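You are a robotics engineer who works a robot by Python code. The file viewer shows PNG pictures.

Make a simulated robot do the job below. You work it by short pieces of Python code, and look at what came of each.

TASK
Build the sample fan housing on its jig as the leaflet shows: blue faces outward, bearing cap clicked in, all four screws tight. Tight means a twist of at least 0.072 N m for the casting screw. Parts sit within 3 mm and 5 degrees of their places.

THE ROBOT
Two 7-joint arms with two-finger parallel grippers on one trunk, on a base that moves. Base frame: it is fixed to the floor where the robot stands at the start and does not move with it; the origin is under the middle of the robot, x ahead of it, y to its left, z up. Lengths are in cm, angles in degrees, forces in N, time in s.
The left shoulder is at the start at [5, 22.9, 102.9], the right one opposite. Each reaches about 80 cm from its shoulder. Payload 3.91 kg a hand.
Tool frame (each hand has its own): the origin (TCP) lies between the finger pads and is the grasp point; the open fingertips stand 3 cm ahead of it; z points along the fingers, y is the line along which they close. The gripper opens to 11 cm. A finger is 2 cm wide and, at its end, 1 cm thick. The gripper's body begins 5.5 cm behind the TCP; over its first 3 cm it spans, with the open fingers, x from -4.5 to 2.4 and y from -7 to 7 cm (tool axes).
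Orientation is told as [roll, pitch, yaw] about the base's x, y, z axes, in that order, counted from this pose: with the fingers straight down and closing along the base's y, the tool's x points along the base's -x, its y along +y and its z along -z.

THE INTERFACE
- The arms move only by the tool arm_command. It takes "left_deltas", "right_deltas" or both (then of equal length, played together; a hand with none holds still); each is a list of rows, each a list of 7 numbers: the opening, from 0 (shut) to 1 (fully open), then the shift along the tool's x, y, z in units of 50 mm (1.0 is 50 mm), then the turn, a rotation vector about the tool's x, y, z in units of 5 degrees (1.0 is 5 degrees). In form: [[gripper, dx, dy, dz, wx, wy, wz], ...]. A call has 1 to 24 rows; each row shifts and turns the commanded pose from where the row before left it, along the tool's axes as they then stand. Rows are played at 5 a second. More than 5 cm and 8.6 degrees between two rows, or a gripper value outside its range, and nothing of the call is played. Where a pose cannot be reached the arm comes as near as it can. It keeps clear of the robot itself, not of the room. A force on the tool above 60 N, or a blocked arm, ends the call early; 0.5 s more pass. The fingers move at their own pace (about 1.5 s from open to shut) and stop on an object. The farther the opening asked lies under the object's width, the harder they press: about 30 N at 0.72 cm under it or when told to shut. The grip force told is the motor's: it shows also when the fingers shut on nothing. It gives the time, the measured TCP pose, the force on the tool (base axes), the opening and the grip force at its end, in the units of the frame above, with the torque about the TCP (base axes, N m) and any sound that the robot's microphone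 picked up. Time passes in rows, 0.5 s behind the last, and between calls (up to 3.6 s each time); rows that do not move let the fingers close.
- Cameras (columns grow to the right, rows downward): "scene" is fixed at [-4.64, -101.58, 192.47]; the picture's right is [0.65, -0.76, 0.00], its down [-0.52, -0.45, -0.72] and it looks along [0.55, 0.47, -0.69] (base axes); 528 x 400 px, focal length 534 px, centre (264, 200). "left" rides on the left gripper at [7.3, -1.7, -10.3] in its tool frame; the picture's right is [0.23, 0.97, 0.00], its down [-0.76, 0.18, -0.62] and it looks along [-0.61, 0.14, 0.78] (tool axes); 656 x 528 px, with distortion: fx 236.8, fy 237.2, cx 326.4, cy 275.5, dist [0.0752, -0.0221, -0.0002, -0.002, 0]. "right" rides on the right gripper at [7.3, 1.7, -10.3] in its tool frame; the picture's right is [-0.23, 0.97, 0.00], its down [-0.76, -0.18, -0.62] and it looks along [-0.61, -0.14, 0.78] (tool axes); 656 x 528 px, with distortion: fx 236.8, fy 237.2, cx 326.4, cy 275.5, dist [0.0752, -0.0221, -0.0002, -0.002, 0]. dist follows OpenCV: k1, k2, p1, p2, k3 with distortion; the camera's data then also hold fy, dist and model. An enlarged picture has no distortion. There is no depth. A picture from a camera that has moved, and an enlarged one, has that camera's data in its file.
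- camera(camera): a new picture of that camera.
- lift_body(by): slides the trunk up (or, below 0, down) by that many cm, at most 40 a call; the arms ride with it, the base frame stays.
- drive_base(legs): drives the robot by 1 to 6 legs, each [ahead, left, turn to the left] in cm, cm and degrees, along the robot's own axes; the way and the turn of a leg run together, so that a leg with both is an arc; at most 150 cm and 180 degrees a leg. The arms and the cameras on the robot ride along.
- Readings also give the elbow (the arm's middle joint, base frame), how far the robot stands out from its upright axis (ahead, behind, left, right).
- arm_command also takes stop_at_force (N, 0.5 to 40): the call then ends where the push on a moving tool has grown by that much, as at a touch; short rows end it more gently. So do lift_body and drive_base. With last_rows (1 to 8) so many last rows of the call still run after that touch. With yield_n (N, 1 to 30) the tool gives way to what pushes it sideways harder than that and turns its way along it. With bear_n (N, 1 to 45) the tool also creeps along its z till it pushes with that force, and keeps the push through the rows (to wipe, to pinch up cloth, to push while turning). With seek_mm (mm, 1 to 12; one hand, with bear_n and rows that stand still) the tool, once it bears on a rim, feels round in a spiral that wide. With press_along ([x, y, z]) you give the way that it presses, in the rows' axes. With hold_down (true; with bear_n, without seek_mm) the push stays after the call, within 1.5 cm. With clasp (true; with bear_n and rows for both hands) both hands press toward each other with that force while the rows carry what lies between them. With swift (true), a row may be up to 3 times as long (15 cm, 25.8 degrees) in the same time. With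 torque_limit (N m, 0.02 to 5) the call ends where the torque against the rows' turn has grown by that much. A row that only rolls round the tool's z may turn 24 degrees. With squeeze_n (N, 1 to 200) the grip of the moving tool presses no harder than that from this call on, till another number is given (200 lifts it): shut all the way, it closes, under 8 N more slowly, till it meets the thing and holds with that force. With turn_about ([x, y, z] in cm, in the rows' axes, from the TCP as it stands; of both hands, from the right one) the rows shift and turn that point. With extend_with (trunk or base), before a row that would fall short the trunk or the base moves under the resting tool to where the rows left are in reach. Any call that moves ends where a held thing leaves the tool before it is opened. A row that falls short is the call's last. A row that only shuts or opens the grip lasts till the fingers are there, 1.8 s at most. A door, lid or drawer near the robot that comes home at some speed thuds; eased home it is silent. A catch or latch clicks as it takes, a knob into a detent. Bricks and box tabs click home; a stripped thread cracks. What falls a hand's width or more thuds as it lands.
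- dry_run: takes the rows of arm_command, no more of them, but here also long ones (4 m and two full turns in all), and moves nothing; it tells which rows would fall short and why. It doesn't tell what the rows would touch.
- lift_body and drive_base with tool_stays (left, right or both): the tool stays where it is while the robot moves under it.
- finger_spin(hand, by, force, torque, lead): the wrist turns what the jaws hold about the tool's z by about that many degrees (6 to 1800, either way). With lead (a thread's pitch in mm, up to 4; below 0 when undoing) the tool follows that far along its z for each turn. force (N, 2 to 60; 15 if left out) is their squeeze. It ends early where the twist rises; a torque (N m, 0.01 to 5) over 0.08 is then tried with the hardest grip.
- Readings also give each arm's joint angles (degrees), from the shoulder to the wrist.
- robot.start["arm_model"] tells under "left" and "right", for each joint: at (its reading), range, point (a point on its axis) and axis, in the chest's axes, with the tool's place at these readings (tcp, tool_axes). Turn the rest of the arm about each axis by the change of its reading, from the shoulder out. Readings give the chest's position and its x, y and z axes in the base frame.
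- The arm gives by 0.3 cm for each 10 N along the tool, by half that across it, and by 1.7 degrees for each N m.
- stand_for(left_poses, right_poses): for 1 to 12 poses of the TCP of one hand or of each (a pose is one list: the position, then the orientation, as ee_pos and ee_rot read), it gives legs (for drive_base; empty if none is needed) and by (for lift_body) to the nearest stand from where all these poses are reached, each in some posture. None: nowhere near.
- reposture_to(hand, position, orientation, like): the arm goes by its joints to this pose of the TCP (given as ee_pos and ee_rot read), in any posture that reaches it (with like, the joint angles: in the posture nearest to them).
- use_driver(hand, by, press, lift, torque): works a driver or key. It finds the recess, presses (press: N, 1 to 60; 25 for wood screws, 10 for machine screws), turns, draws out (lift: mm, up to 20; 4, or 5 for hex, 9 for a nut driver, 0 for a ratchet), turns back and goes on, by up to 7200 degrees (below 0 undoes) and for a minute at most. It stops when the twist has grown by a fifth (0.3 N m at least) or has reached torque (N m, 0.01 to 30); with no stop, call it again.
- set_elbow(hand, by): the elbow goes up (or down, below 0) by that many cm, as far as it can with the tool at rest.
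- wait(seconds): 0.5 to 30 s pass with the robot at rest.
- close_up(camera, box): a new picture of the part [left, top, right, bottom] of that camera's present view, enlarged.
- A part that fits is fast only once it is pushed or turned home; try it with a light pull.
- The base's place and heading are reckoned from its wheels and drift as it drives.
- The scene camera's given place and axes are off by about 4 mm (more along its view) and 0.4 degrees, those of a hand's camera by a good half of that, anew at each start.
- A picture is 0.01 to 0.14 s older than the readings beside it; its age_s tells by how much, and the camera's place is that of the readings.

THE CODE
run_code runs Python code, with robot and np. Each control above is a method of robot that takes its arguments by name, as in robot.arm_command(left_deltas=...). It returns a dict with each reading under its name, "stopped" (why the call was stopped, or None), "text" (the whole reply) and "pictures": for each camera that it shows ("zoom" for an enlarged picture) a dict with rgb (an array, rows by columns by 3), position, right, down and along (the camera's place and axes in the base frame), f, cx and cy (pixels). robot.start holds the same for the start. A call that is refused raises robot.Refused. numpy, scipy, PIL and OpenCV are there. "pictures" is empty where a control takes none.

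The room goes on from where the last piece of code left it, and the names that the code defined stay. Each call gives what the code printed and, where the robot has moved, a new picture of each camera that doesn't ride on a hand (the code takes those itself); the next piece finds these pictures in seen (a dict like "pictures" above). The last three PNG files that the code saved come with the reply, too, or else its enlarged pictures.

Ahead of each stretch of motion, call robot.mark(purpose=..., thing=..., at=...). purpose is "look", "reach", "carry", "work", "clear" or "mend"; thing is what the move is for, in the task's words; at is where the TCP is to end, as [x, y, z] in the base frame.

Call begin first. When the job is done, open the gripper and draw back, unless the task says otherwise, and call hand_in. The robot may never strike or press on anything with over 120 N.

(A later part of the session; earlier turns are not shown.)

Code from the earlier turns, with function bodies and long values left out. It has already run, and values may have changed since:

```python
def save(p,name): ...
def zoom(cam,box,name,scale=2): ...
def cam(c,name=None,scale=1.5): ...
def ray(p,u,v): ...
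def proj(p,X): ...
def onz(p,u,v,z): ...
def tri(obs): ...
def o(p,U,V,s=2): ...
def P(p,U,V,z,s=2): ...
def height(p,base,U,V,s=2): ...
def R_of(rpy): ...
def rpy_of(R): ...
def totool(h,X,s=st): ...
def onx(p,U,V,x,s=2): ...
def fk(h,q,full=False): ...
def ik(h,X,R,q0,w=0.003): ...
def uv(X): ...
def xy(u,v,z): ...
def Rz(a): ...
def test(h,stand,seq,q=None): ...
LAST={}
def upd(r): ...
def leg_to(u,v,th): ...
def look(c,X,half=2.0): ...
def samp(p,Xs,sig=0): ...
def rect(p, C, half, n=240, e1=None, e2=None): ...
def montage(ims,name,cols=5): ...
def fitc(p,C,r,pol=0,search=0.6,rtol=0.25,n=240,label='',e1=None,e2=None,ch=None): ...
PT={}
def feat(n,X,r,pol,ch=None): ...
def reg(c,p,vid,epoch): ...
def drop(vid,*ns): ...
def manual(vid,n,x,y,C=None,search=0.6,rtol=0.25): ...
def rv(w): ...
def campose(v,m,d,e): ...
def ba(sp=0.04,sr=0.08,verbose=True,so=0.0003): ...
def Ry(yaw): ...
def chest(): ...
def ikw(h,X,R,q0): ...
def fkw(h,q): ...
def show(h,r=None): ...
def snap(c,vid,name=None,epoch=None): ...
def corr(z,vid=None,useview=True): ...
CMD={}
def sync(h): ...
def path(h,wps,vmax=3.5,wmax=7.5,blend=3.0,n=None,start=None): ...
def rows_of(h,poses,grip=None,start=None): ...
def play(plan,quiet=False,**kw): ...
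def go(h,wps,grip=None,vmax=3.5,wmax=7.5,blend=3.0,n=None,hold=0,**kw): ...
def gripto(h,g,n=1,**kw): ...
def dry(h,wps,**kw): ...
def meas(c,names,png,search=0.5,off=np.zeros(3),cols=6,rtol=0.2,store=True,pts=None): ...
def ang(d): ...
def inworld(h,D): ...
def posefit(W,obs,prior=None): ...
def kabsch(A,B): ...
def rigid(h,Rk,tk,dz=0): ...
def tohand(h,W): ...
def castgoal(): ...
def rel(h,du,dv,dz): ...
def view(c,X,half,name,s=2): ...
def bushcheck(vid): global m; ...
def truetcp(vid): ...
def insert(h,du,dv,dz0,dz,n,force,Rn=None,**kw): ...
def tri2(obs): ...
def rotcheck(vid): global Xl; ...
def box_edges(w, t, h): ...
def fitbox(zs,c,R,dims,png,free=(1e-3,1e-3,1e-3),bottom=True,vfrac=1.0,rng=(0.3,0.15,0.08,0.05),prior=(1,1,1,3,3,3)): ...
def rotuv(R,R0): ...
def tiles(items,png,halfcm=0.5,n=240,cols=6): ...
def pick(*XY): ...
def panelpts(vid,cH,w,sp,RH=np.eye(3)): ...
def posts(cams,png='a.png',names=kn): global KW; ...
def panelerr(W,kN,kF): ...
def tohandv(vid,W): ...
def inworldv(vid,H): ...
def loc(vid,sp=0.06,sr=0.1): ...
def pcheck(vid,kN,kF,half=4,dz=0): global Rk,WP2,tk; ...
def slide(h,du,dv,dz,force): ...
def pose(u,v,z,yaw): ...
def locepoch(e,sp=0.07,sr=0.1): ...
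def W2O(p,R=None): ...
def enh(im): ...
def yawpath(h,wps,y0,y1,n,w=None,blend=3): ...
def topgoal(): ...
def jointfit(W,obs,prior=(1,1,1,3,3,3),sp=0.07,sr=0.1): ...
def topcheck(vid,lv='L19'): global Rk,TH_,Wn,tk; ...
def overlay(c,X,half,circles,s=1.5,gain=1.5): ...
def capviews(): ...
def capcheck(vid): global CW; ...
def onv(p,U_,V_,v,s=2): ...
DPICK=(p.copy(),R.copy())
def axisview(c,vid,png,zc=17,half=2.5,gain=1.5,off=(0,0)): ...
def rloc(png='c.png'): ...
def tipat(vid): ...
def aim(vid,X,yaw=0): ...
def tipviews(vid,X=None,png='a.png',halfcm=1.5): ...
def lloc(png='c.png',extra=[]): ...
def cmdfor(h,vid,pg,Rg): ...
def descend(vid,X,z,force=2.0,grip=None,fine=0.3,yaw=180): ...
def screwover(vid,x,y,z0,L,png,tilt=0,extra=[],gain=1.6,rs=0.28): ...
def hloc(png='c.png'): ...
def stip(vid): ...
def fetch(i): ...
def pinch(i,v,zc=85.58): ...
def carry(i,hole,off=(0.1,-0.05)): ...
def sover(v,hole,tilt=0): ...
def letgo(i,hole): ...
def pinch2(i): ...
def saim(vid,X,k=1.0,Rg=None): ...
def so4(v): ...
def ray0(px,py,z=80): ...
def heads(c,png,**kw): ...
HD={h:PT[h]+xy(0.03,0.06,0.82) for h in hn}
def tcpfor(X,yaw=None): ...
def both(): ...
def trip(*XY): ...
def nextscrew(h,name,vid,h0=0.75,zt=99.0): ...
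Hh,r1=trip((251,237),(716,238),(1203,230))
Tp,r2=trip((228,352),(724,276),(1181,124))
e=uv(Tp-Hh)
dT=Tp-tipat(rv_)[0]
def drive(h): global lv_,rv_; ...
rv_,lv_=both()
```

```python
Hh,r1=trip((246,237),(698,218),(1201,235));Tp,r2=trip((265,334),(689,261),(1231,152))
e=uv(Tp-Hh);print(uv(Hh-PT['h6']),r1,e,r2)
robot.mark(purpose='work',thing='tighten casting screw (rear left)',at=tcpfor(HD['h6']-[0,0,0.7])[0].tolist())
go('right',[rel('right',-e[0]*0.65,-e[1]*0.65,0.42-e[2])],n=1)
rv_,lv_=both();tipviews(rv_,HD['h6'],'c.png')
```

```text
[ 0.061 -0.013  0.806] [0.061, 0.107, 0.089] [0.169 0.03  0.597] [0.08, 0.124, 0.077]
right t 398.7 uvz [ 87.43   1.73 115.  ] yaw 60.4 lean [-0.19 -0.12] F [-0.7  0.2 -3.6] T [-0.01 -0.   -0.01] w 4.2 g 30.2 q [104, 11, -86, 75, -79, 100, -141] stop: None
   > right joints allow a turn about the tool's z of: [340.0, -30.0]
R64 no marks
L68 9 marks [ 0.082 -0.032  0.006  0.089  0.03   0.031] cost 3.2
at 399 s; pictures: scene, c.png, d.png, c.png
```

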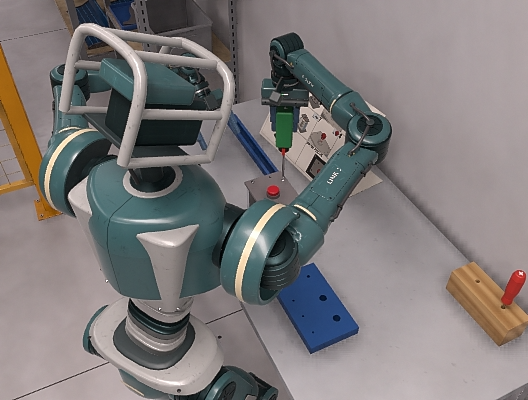

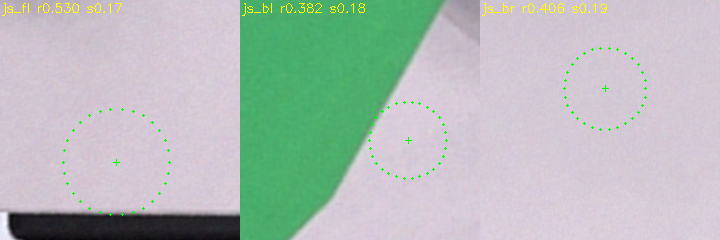

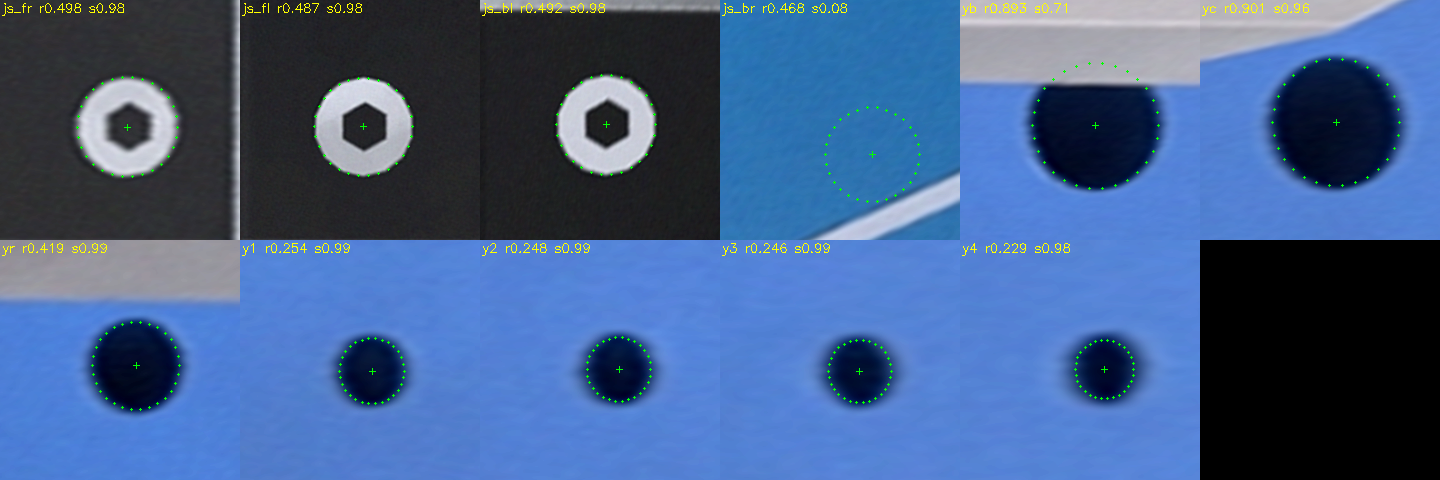

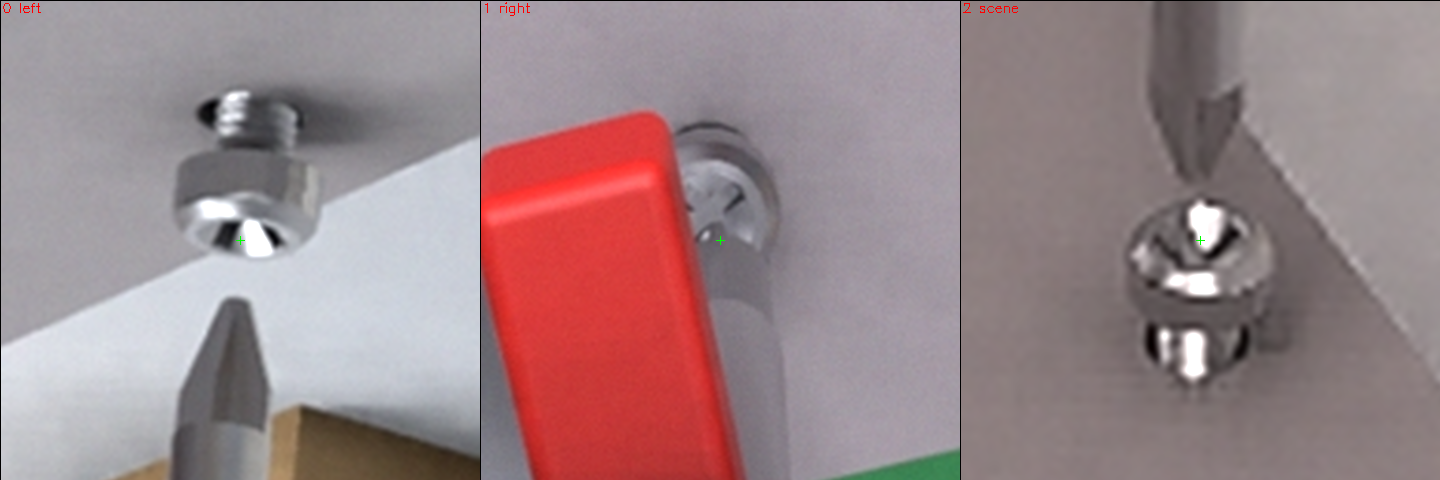

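```python
drive('h6')
```

```text
right t 421.2 uvz [ 87.44   1.55 113.66] yaw 61.9 lean [-0.22  0.23] F [ 0.5  1.5 -6.2] T [ 0.07 -0.    0.16] w 4.2 g 30.1 q [102, 12, -86, 76, -80, 99, -142] stop: the twist has grown
   > heard: click
   > turned: 0.0
   > stopped: the twist has grown
R65 no marks
L69 9 marks [ 0.077 -0.028  0.016  0.087  0.016  0.036] cost 3.1
[ 0.032 -0.201 -0.87 ] [-0.031  0.158]
at 421 s; pictures: scene, a.png, b.png, c.png
```

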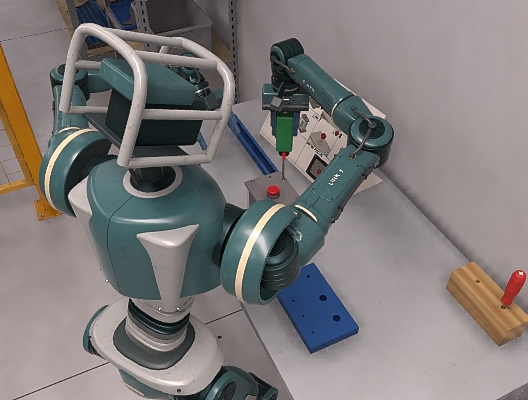

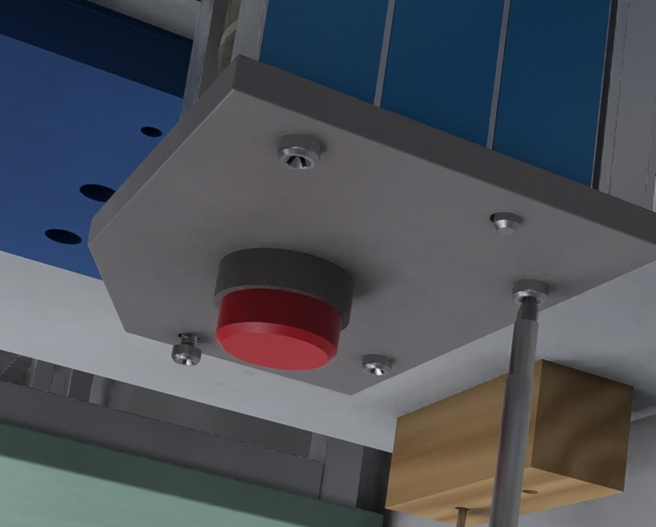

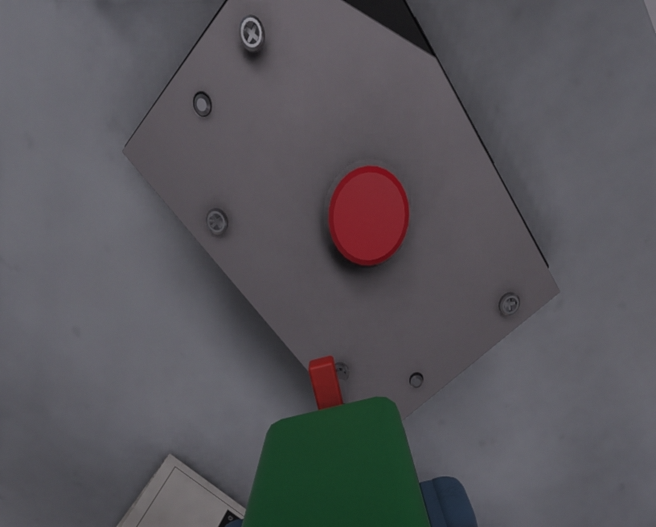

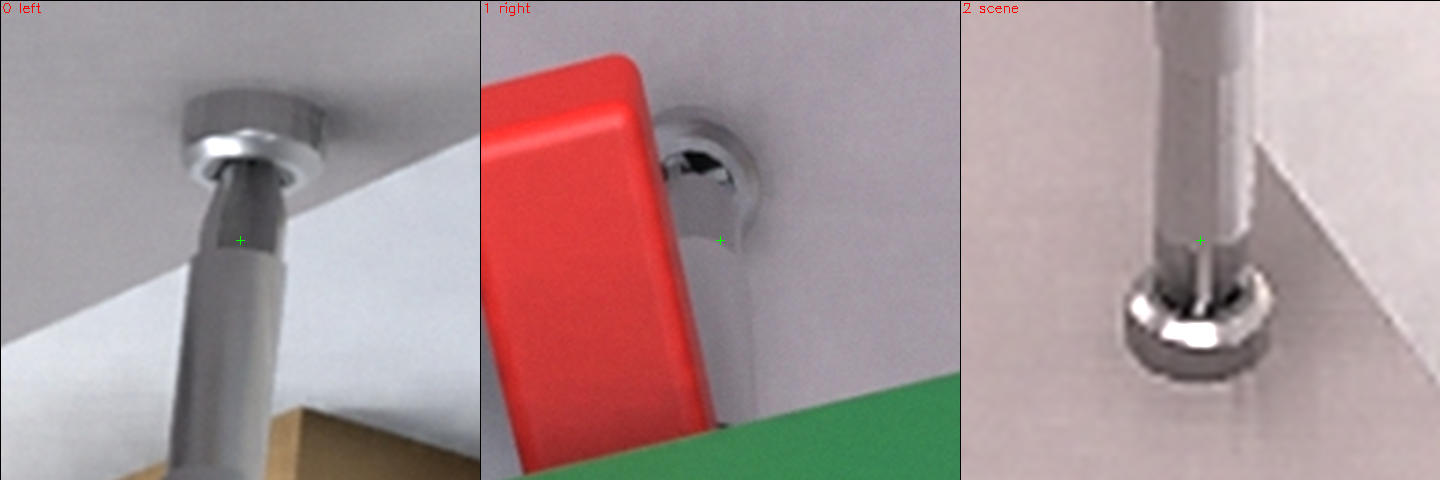

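```python
nextscrew('h3','front right',rv_,h0=0.6,zt=99.0)
rv_,lv_=both();print(uv(tipat(rv_)[0]-HD['h3']),tipat(rv_)[1]);tipviews(rv_,HD['h6']-[0,0,0.4],'a.png');view('right',xy(84,-3,95),9,'b.png',1);tipviews(rv_,HD['h3'],'c.png')
```

```text
right t 422.2 uvz [ 87.54   1.6  115.09] yaw 62.8 lean [-0.32 -0.18] F [ 0.5  0.  -3.3] T [0.   0.02 0.  ] w 4.2 g 30.6 q [103, 12, -85, 75, -79, 101, -144] stop: None
   > right joints allow a turn about the tool's z of: [340.0, -30.0]
right t 424.5 uvz [ 82.29  -9.23 115.4 ] yaw 60.2 lean [-0.1  -0.17] F [-0.6 -0.1 -2.5] T [ 0.02 -0.   -0.02] w 4.2 g 29.6 q [108, 29, -85, 107, -71, 98, -126] stop: None
   > right joints allow a turn about the tool's z of: [330.0, -50.0]
R66 5 marks [-0.019  0.157 -0.039  0.126  0.029 -0.052] cost 4.0
L70 9 marks [ 0.087 -0.031  0.01   0.092  0.034  0.04 ] cost 3.9
[-0.035  0.007  0.87 ] [-0.134 -0.036]
at 424 s; pictures: scene, a.png, b.png, c.png
```

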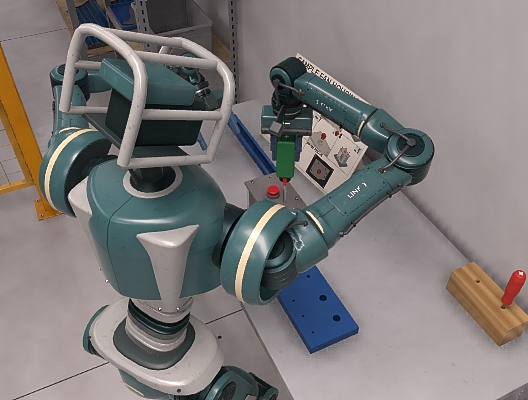

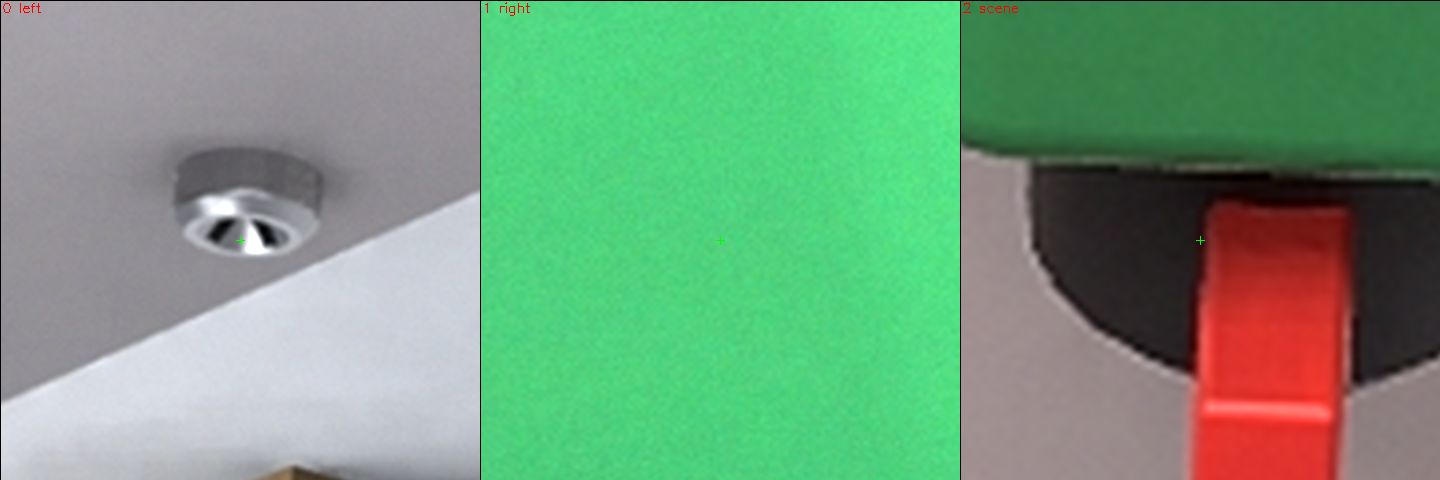

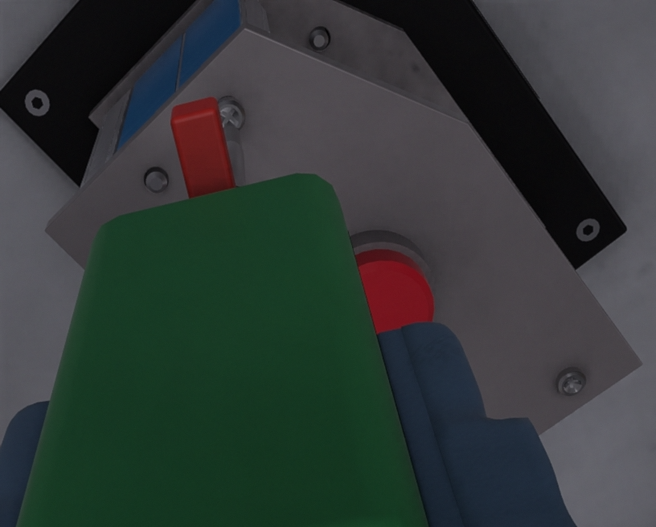

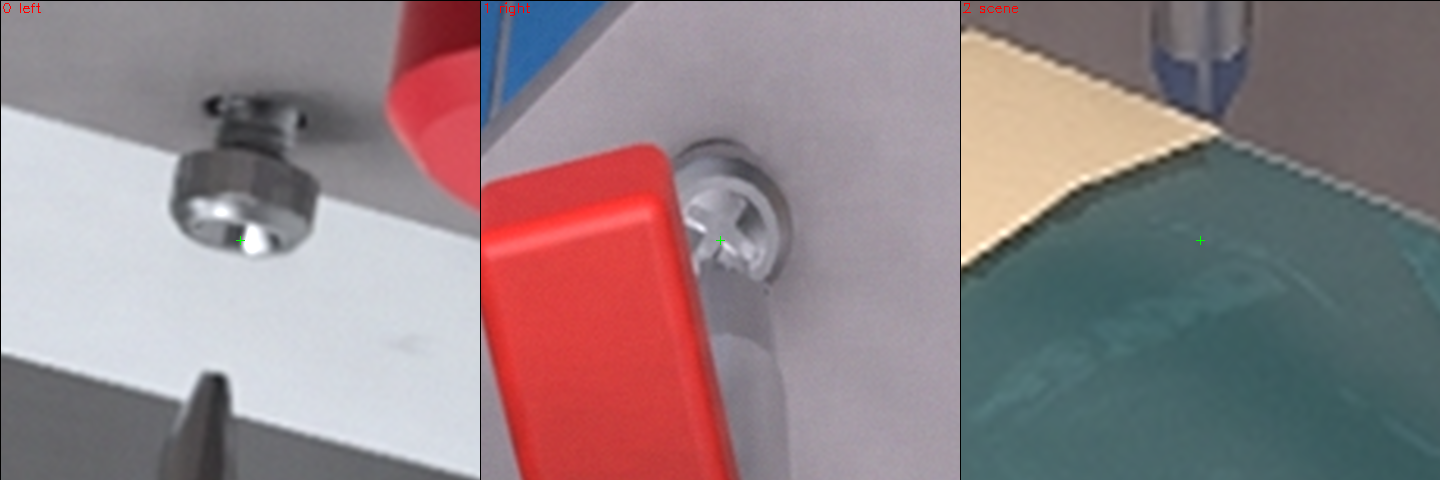

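```python
Hh,r1=trip((240,234),(723,230));Tp,r2=trip((214,375),(721,267))
e=uv(Tp-Hh);print(uv(Hh-PT['h3']),r1,e,r2);dT=Tp-tipat(rv_)[0];HD['h3']=Hh
robot.mark(purpose='work',thing='tighten casting screw (front right)',at=tcpfor(Hh-[0,0,0.7])[0].tolist())
go('right',[rel('right',-e[0]*0.4,-e[1]*0.4,0.47-e[2])],n=2)
rv_,lv_=both();e=uv(tipat(rv_)[0]+dT-Hh);print(e)
if np.hypot(e[0],e[1])<0.1 and 0.28<e[2]<0.9: drive('h3')
else: tipviews(rv_,Hh,'c.png')
```

```text
[0.007 0.048 0.778] [0.024, 0.024] [-0.002 -0.029  0.923] [0.02, 0.02]
right t 425.2 uvz [ 82.31  -9.09 115.  ] yaw 60.2 lean [-0.01 -0.22] F [-0.1 -0.3 -3.1] T [-0.02  0.   -0.01] w 4.2 g 30.6 q [107, 29, -85, 107, -72, 98, -126] stop: None
   > right joints allow a turn about the tool's z of: [330.0, -50.0]
R67 5 marks [ 0.049  0.046  0.018  0.039 -0.077  0.03 ] cost 1.3
L71 9 marks [ 0.075 -0.028  0.013  0.089  0.019  0.045] cost 3.0
[0.056 0.013 0.539]
right t 444.8 uvz [ 82.23  -9.24 113.77] yaw 61.6 lean [0.14 0.04] F [ 0.   0.4 -3.3] T [ 0.01 -0.01  0.14] w 4.2 g 30.3 q [105, 29, -85, 108, -73, 97, -126] stop: the twist has grown
   > heard: click
   > turned: 0.0
   > stopped: the twist has grown
R68 5 marks [-0.043  0.117  0.082  0.053  0.063  0.025] cost 4.0
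L72 9 marks [ 0.092 -0.031  0.015  0.095  0.036  0.036] cost 3.4
[-0.008  0.033 -0.729] [ 0.06  -0.105]
at 445 s; pictures: scene, a.png, b.png, c.png
```

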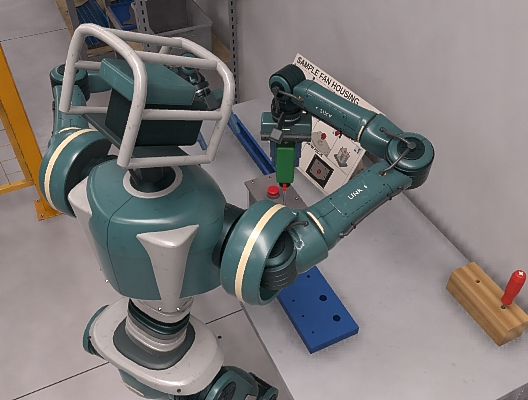

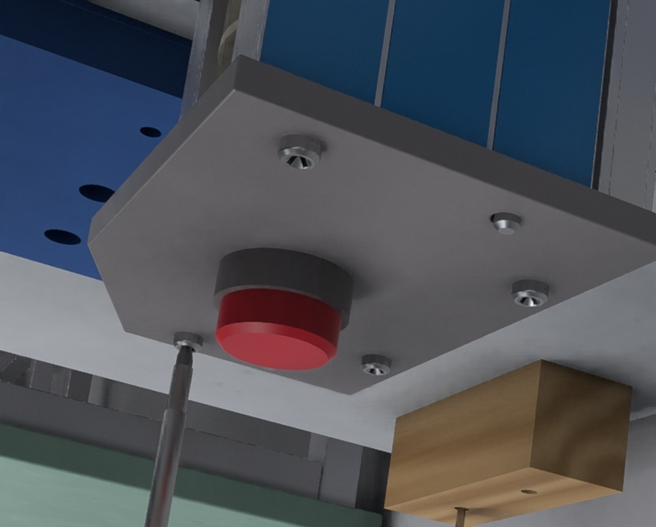

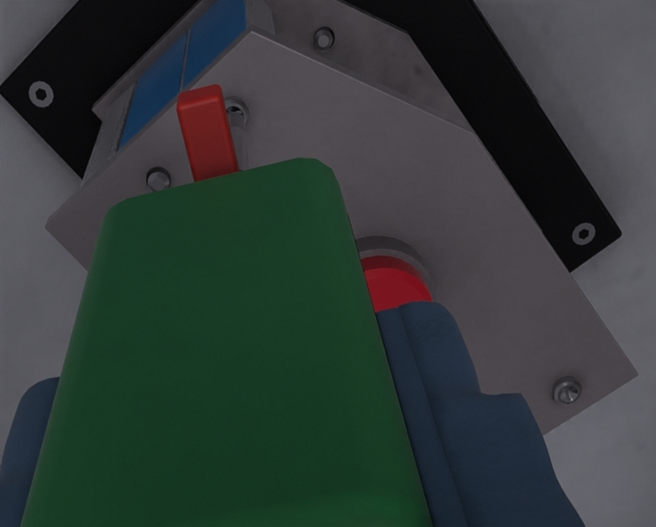

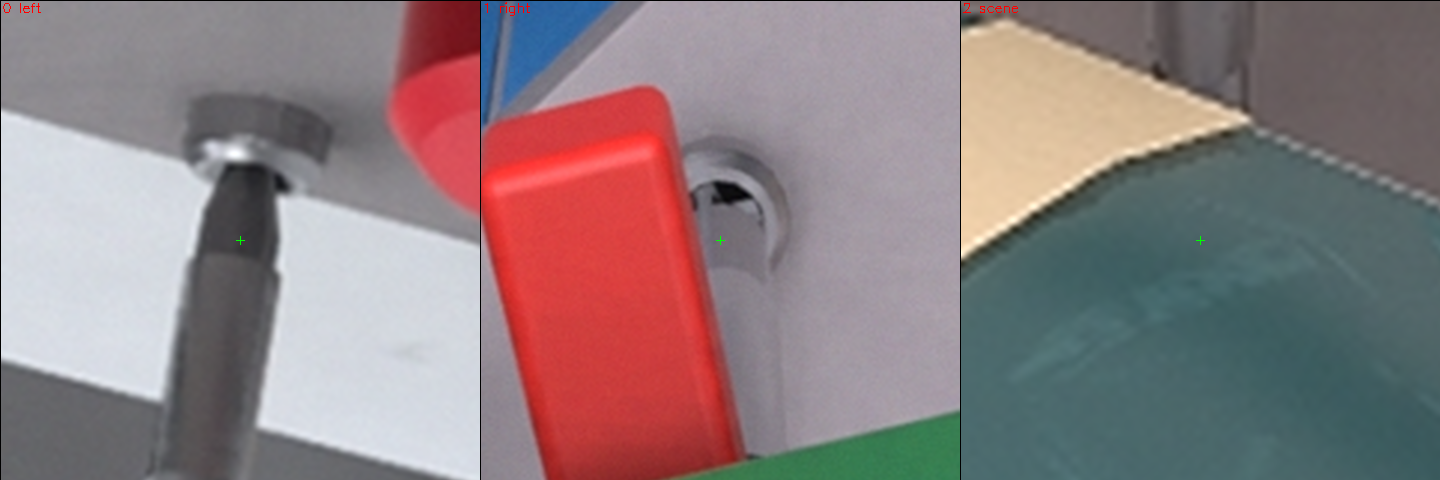

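```python
print(uv(PT['dhole']),uv(PT['rhole']),uv(DPICK[0]))
ms=meas('scene',['dhole'],'a.png',store=False);ml=meas('left',['dhole'],'b.png',store=False,search=0.9)
print(uv(ms['dhole'][0]),ms['dhole'][2:],uv(ml['dhole'][0]),ml['dhole'][2:])
p0,R0=CMD['right'];R1=rv([0,0,1.0])@R0
DH=xy(118.03,-44.37,87.0);g=tcpfor(DH+[0,0,1.2],0)
wps=[(p0+[0,0,3.5],None),(xy(98,-32,116),Ry(32)),(g[0]+[0,0,4],g[1]),g]
dry('right',wps,vmax=3.5,blend=3);print(len(path('right',wps,3.5,7.5,3)))
```

```text
[118.132 -44.205  87.011] [118.1 -53.6  87. ] [118.028 -44.365  99.081]
[117.959 -44.458  87.011] (np.float64(0.8318917523442699), np.float64(0.5417494242489221)) [118.03  -44.549  87.011] (np.float64(0.8927198031390513), np.float64(0.5092905651364766))
every row is in reach
19
at 445 s; pictures: scene, a.png, b.png
```

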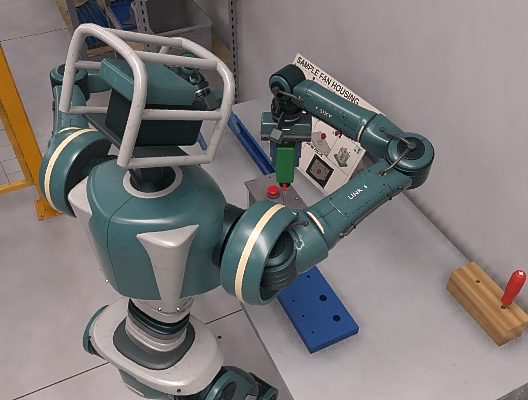

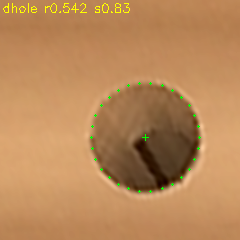

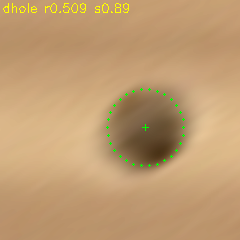

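```python
DH=xy(117.99,-44.45,87.0);g=tcpfor(DH+[0,0,1.2],0)
robot.mark(purpose='carry',thing='electric driver back to its block',at=W2O(DPICK[0])[0].tolist())
play({'right':([(p0+[0,0,0.15],R1),(p0+[0,0,0.5],R1),(p0+[0,0,1.0],R1)],None)},stop_at_force=9)
if not LAST['stopped']:
    go('right',[(p0+[0,0,3.5],None),(xy(98,-32,116),Ry(32)),(g[0]+[0,0,4],g[1]),g],vmax=3.5,blend=3)
    rv_,lv_=both();print(uv(tipat(rv_)[0]-DH),tipat(rv_)[1]);view('left',xy(84,-3,92),10,'a.png',2);cam('right','b.png');tipviews(rv_,DH+[0,0,0.3],'c.png',2.0)
```

```text
right t 445.8 uvz [ 82.1   -9.06 114.93] yaw 62.6 lean [ 0.18 -0.09] F [ 0.6  0.7 -2.4] T [-0.01 -0.03  0.01] w 4.2 g 30.0 q [106, 29, -84, 108, -72, 98, -127] stop: None
   > right joints allow a turn about the tool's z of: [340.0, -40.0]
right t 450.1 uvz [117.99 -43.48 106.72] yaw 0.2 lean [ 0.1 -0.6] F [-0.3  0.2 -3.4] T [ 0.02 -0.02  0.01] w 4.2 g 30.7 q [97, 66, -90, 59, -91, 96, -152] stop: None
   > right joints allow a turn about the tool's z of: [320.0, -20.0]
R69 no marks
L73 9 marks [ 0.089 -0.03   0.001  0.078  0.02   0.031] cost 3.4
[0.103 0.177 1.238] [ 0.031 -0.423]
at 450 s; pictures: scene, a.png, b.png, c.png
```

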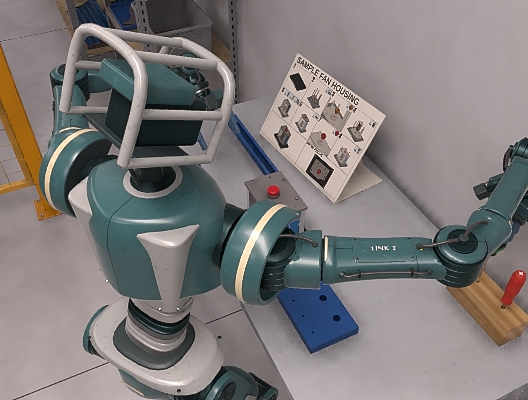

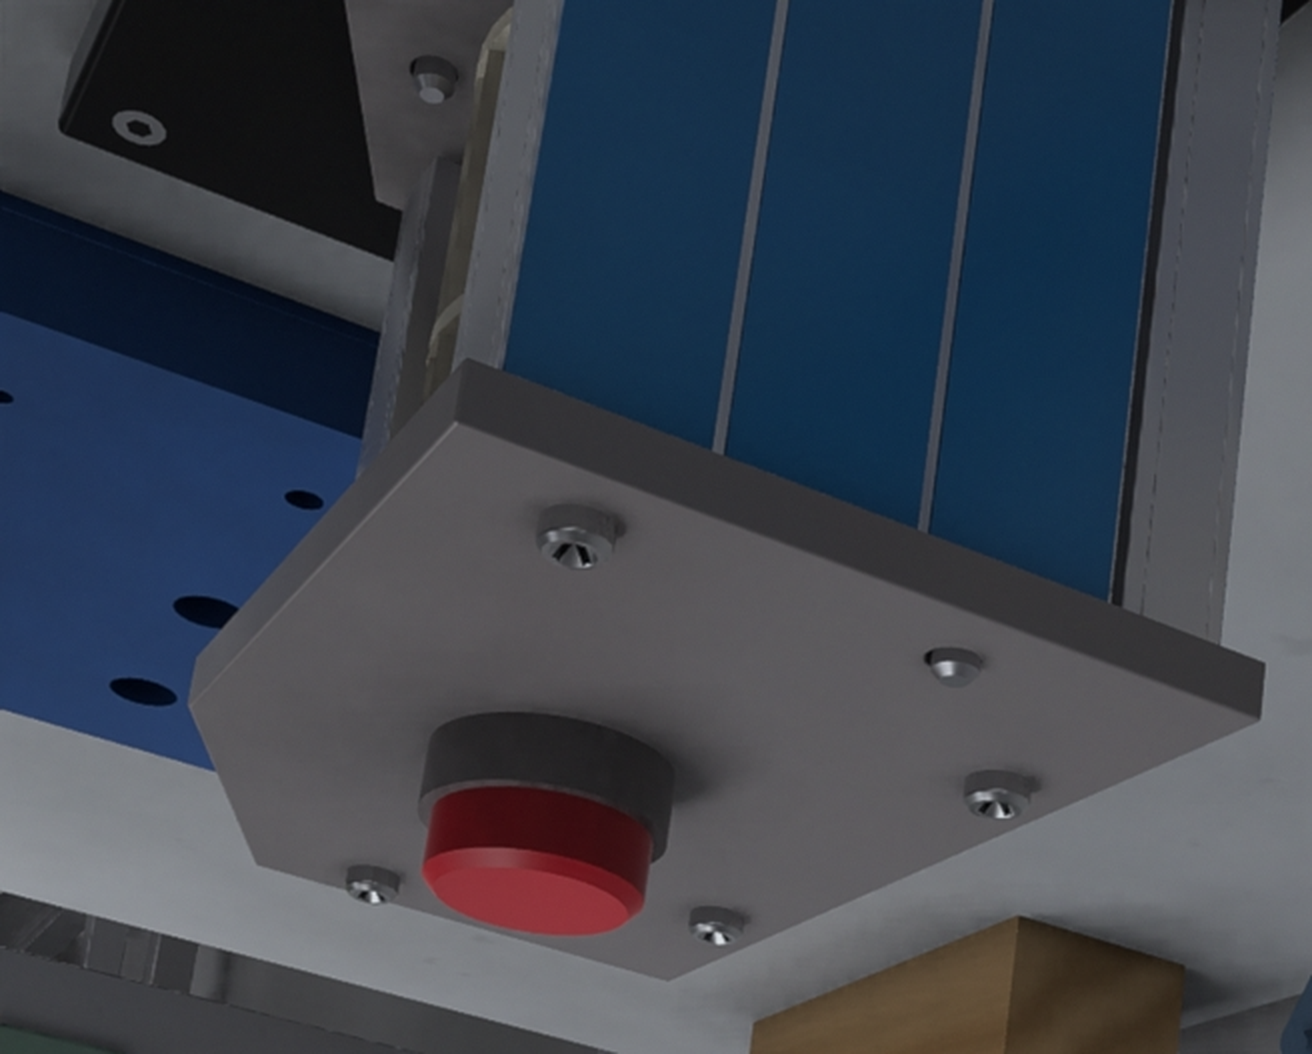

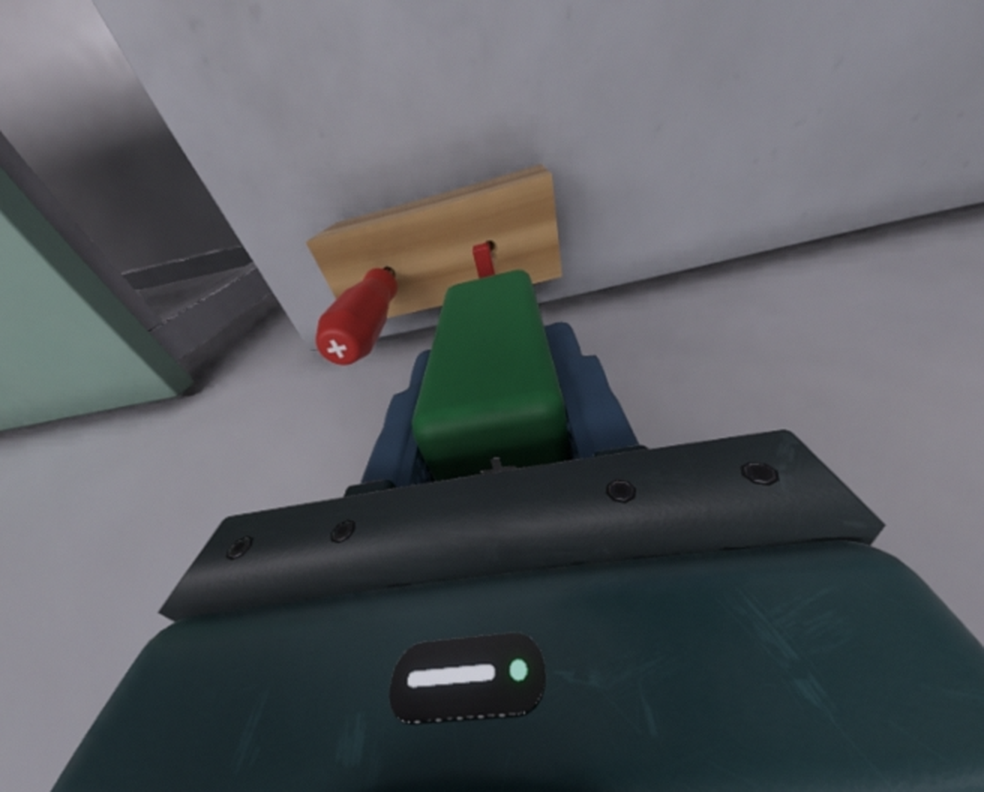

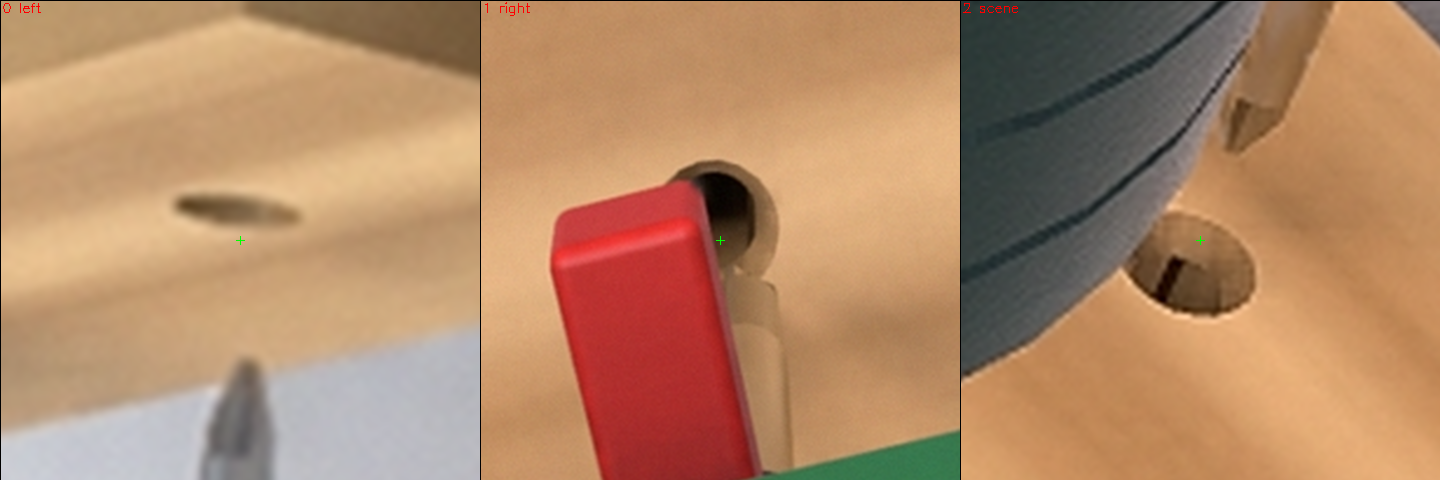

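```python
Hh,r1=trip((237,210),(719,224),(1190,264));Tp,r2=trip((249,361),(734,270),(1234,150))
e=uv(Tp-Hh);print(uv(Hh),r1,e,r2)
# keep commanded orientation (upright); trim the tip
ps=[rel('right',-e[0]*0.75,-e[1]*0.85,-z) for z in(0.5,1.0,1.5,2.1,2.7)]
play({'right':(ps,None)},stop_at_force=4)
rv_,lv_=both();print(uv(tipat(rv_)[0]-Hh),tipat(rv_)[1]);tipviews(rv_,DH+[0,0,0.3],'c.png',2.0)
```

```text
[117.942 -44.466  87.043] [0.01, 0.024, 0.023] [0.121 0.142 1.282] [0.056, 0.071, 0.033]
right t 451.6 uvz [117.96 -43.87 104.27] yaw 0.2 lean [ 0.1 -0.5] F [-0.2 -0.4 -2.5] T [ 0.05 -0.02  0.01] w 4.2 g 30.2 q [94, 67, -91, 60, -90, 93, -152] stop: None
   > right joints allow a turn about the tool's z of: [320.0, -20.0]
R70 no marks
L74 9 marks [ 0.088 -0.025  0.002  0.088  0.029  0.035] cost 3.1
[-0.012 -0.11  -1.461] [ 0.017 -0.31 ]
at 452 s; pictures: scene, d.png, c.png
```

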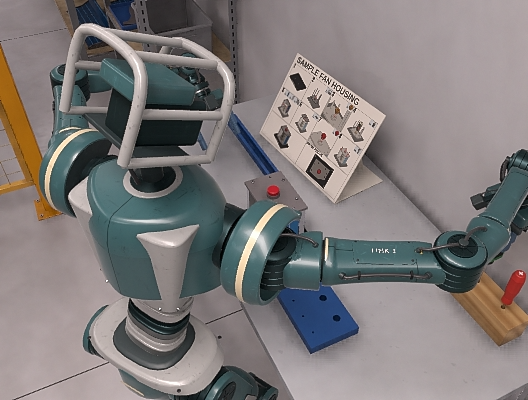

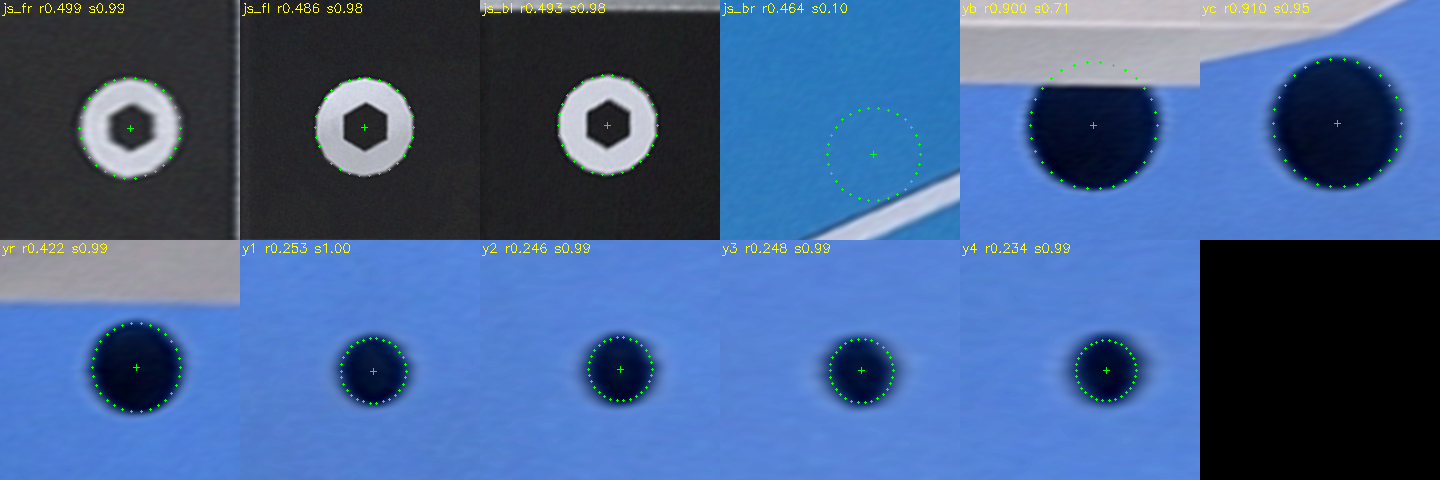

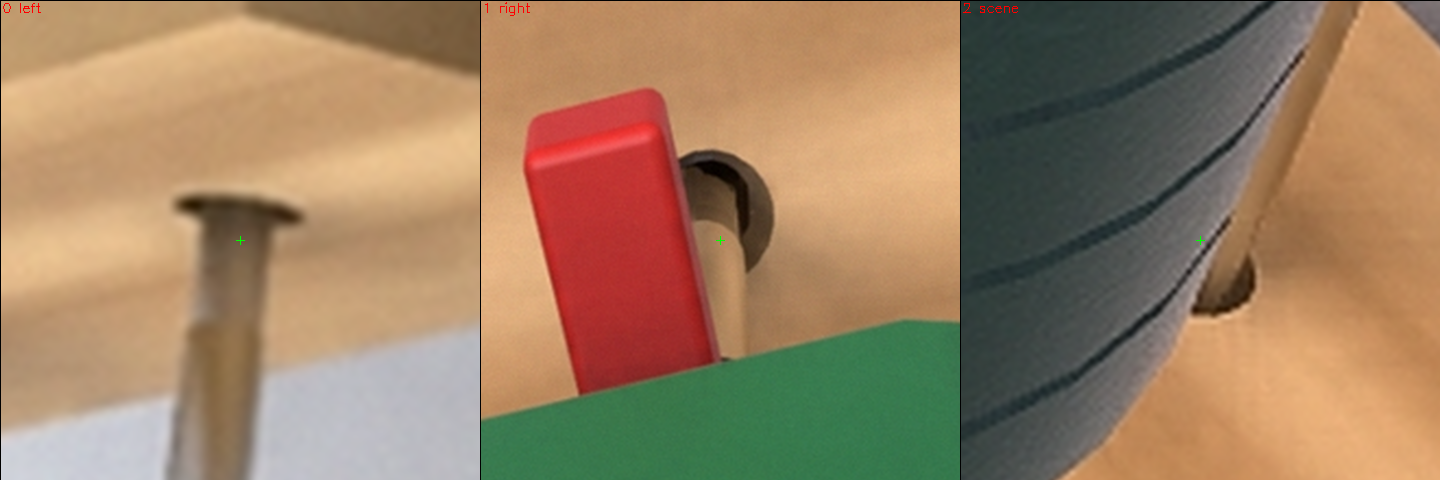

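```python
ps=[rel('right',0,0.03,-z) for z in(0.5,1.0,1.5,2.0,2.5,3.0,3.5,4.0,4.45,4.75,4.95,5.1,5.2,5.3,5.4)]
play({'right':(ps,None)},stop_at_force=3.0)
rv_,lv_=both();print(uv(truetcp(rv_)[0]),tipat(rv_)[1]);view('left',DH+[0,0,4],10,'a.png',1);cam('right','b.png',1)
```

```text
right t 455.4 uvz [118.03 -43.81  99.1 ] yaw 0.2 lean [ 0.1 -0.5] F [-1.  -0.1 -2.9] T [-0.01  0.01 -0.01] w 4.2 g 30.5 q [87, 66, -91, 60, -89, 86, -152] stop: stopped in row 15 (right hand): the force on the tool changed by as much as was asked; the commanded pose now lies on the row's line, as far along as the tool got
   > right joints allow a turn about the tool's z of: [320.0, -20.0]
   > stopped in row 15 (right hand): the force on the tool changed by as much as was asked; the commanded pose now lies on the row's line, as far along as the tool got
R71 no marks
L75 9 marks [ 0.086 -0.027  0.008  0.098  0.039  0.027] cost 3.2
[117.983 -44.433  99.217] [ 0.034 -0.407]
at 455 s; pictures: scene, d.png, a.png, b.png
```

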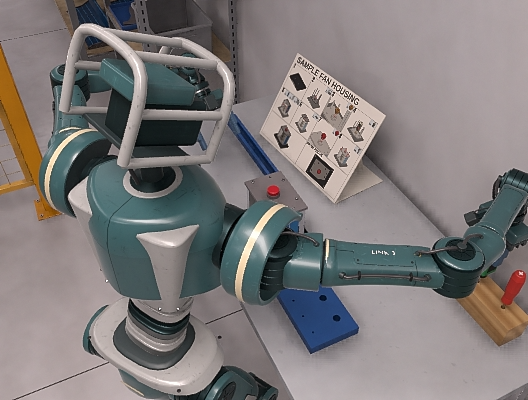

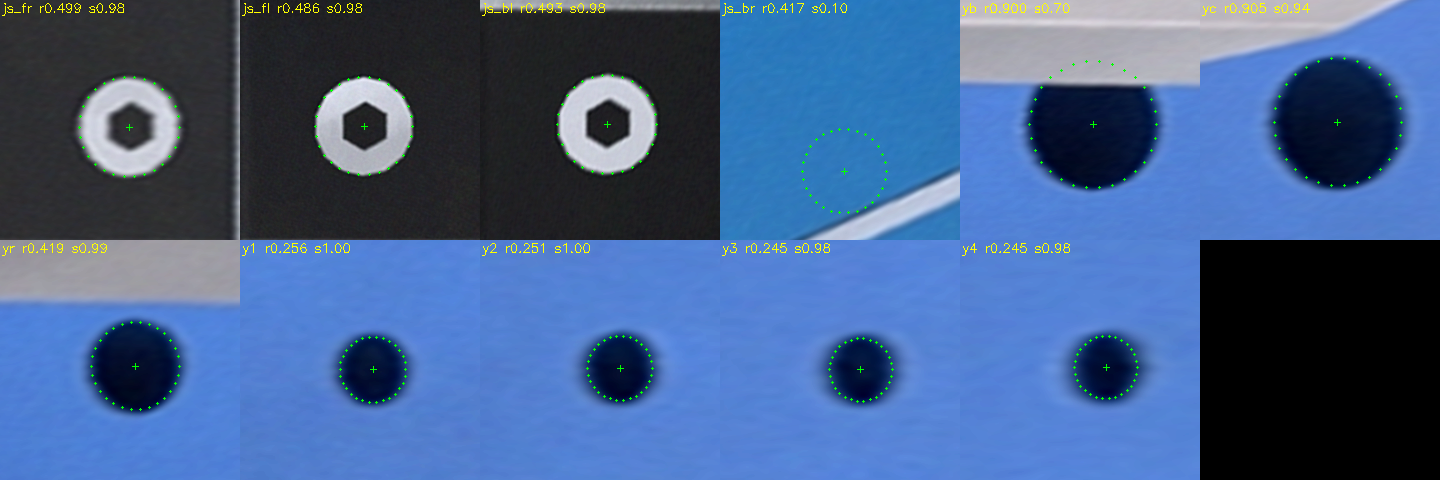

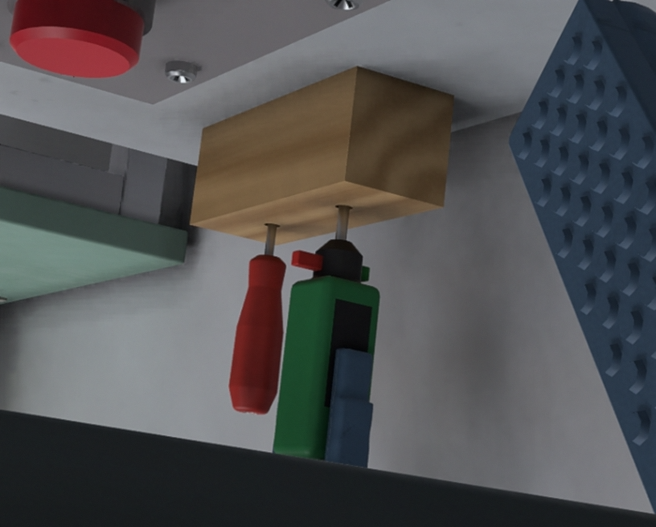

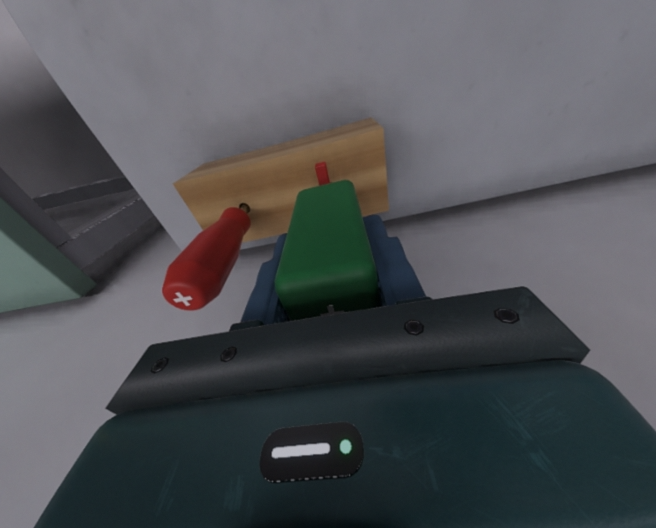

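```python
robot.mark(purpose='clear',thing='electric driver',at=xy(102,-42,114).tolist())
gripto('right',0.62)
rv_,lv_=both();view('left',DH+[0,0,4],10,'a.png',1);cam('right','b.png',1)
```

```text
right t 456.1 uvz [118.04 -43.82  99.1 ] yaw 0.2 lean [ 0.1 -0.5] F [0.2 0.4 0. ] T [ 0.    0.   -0.01] w 6.79 g 0.2 q [87, 66, -91, 60, -89, 86, -152] stop: None
   > right_mean force: [-0.26, -0.15, -0.53]
   > right joints allow a turn about the tool's z of: [320.0, -20.0]
R72 no marks
L76 9 marks [ 0.092 -0.038  0.013  0.096  0.033  0.027] cost 3.8
at 456 s; pictures: scene, d.png, a.png, b.png
```

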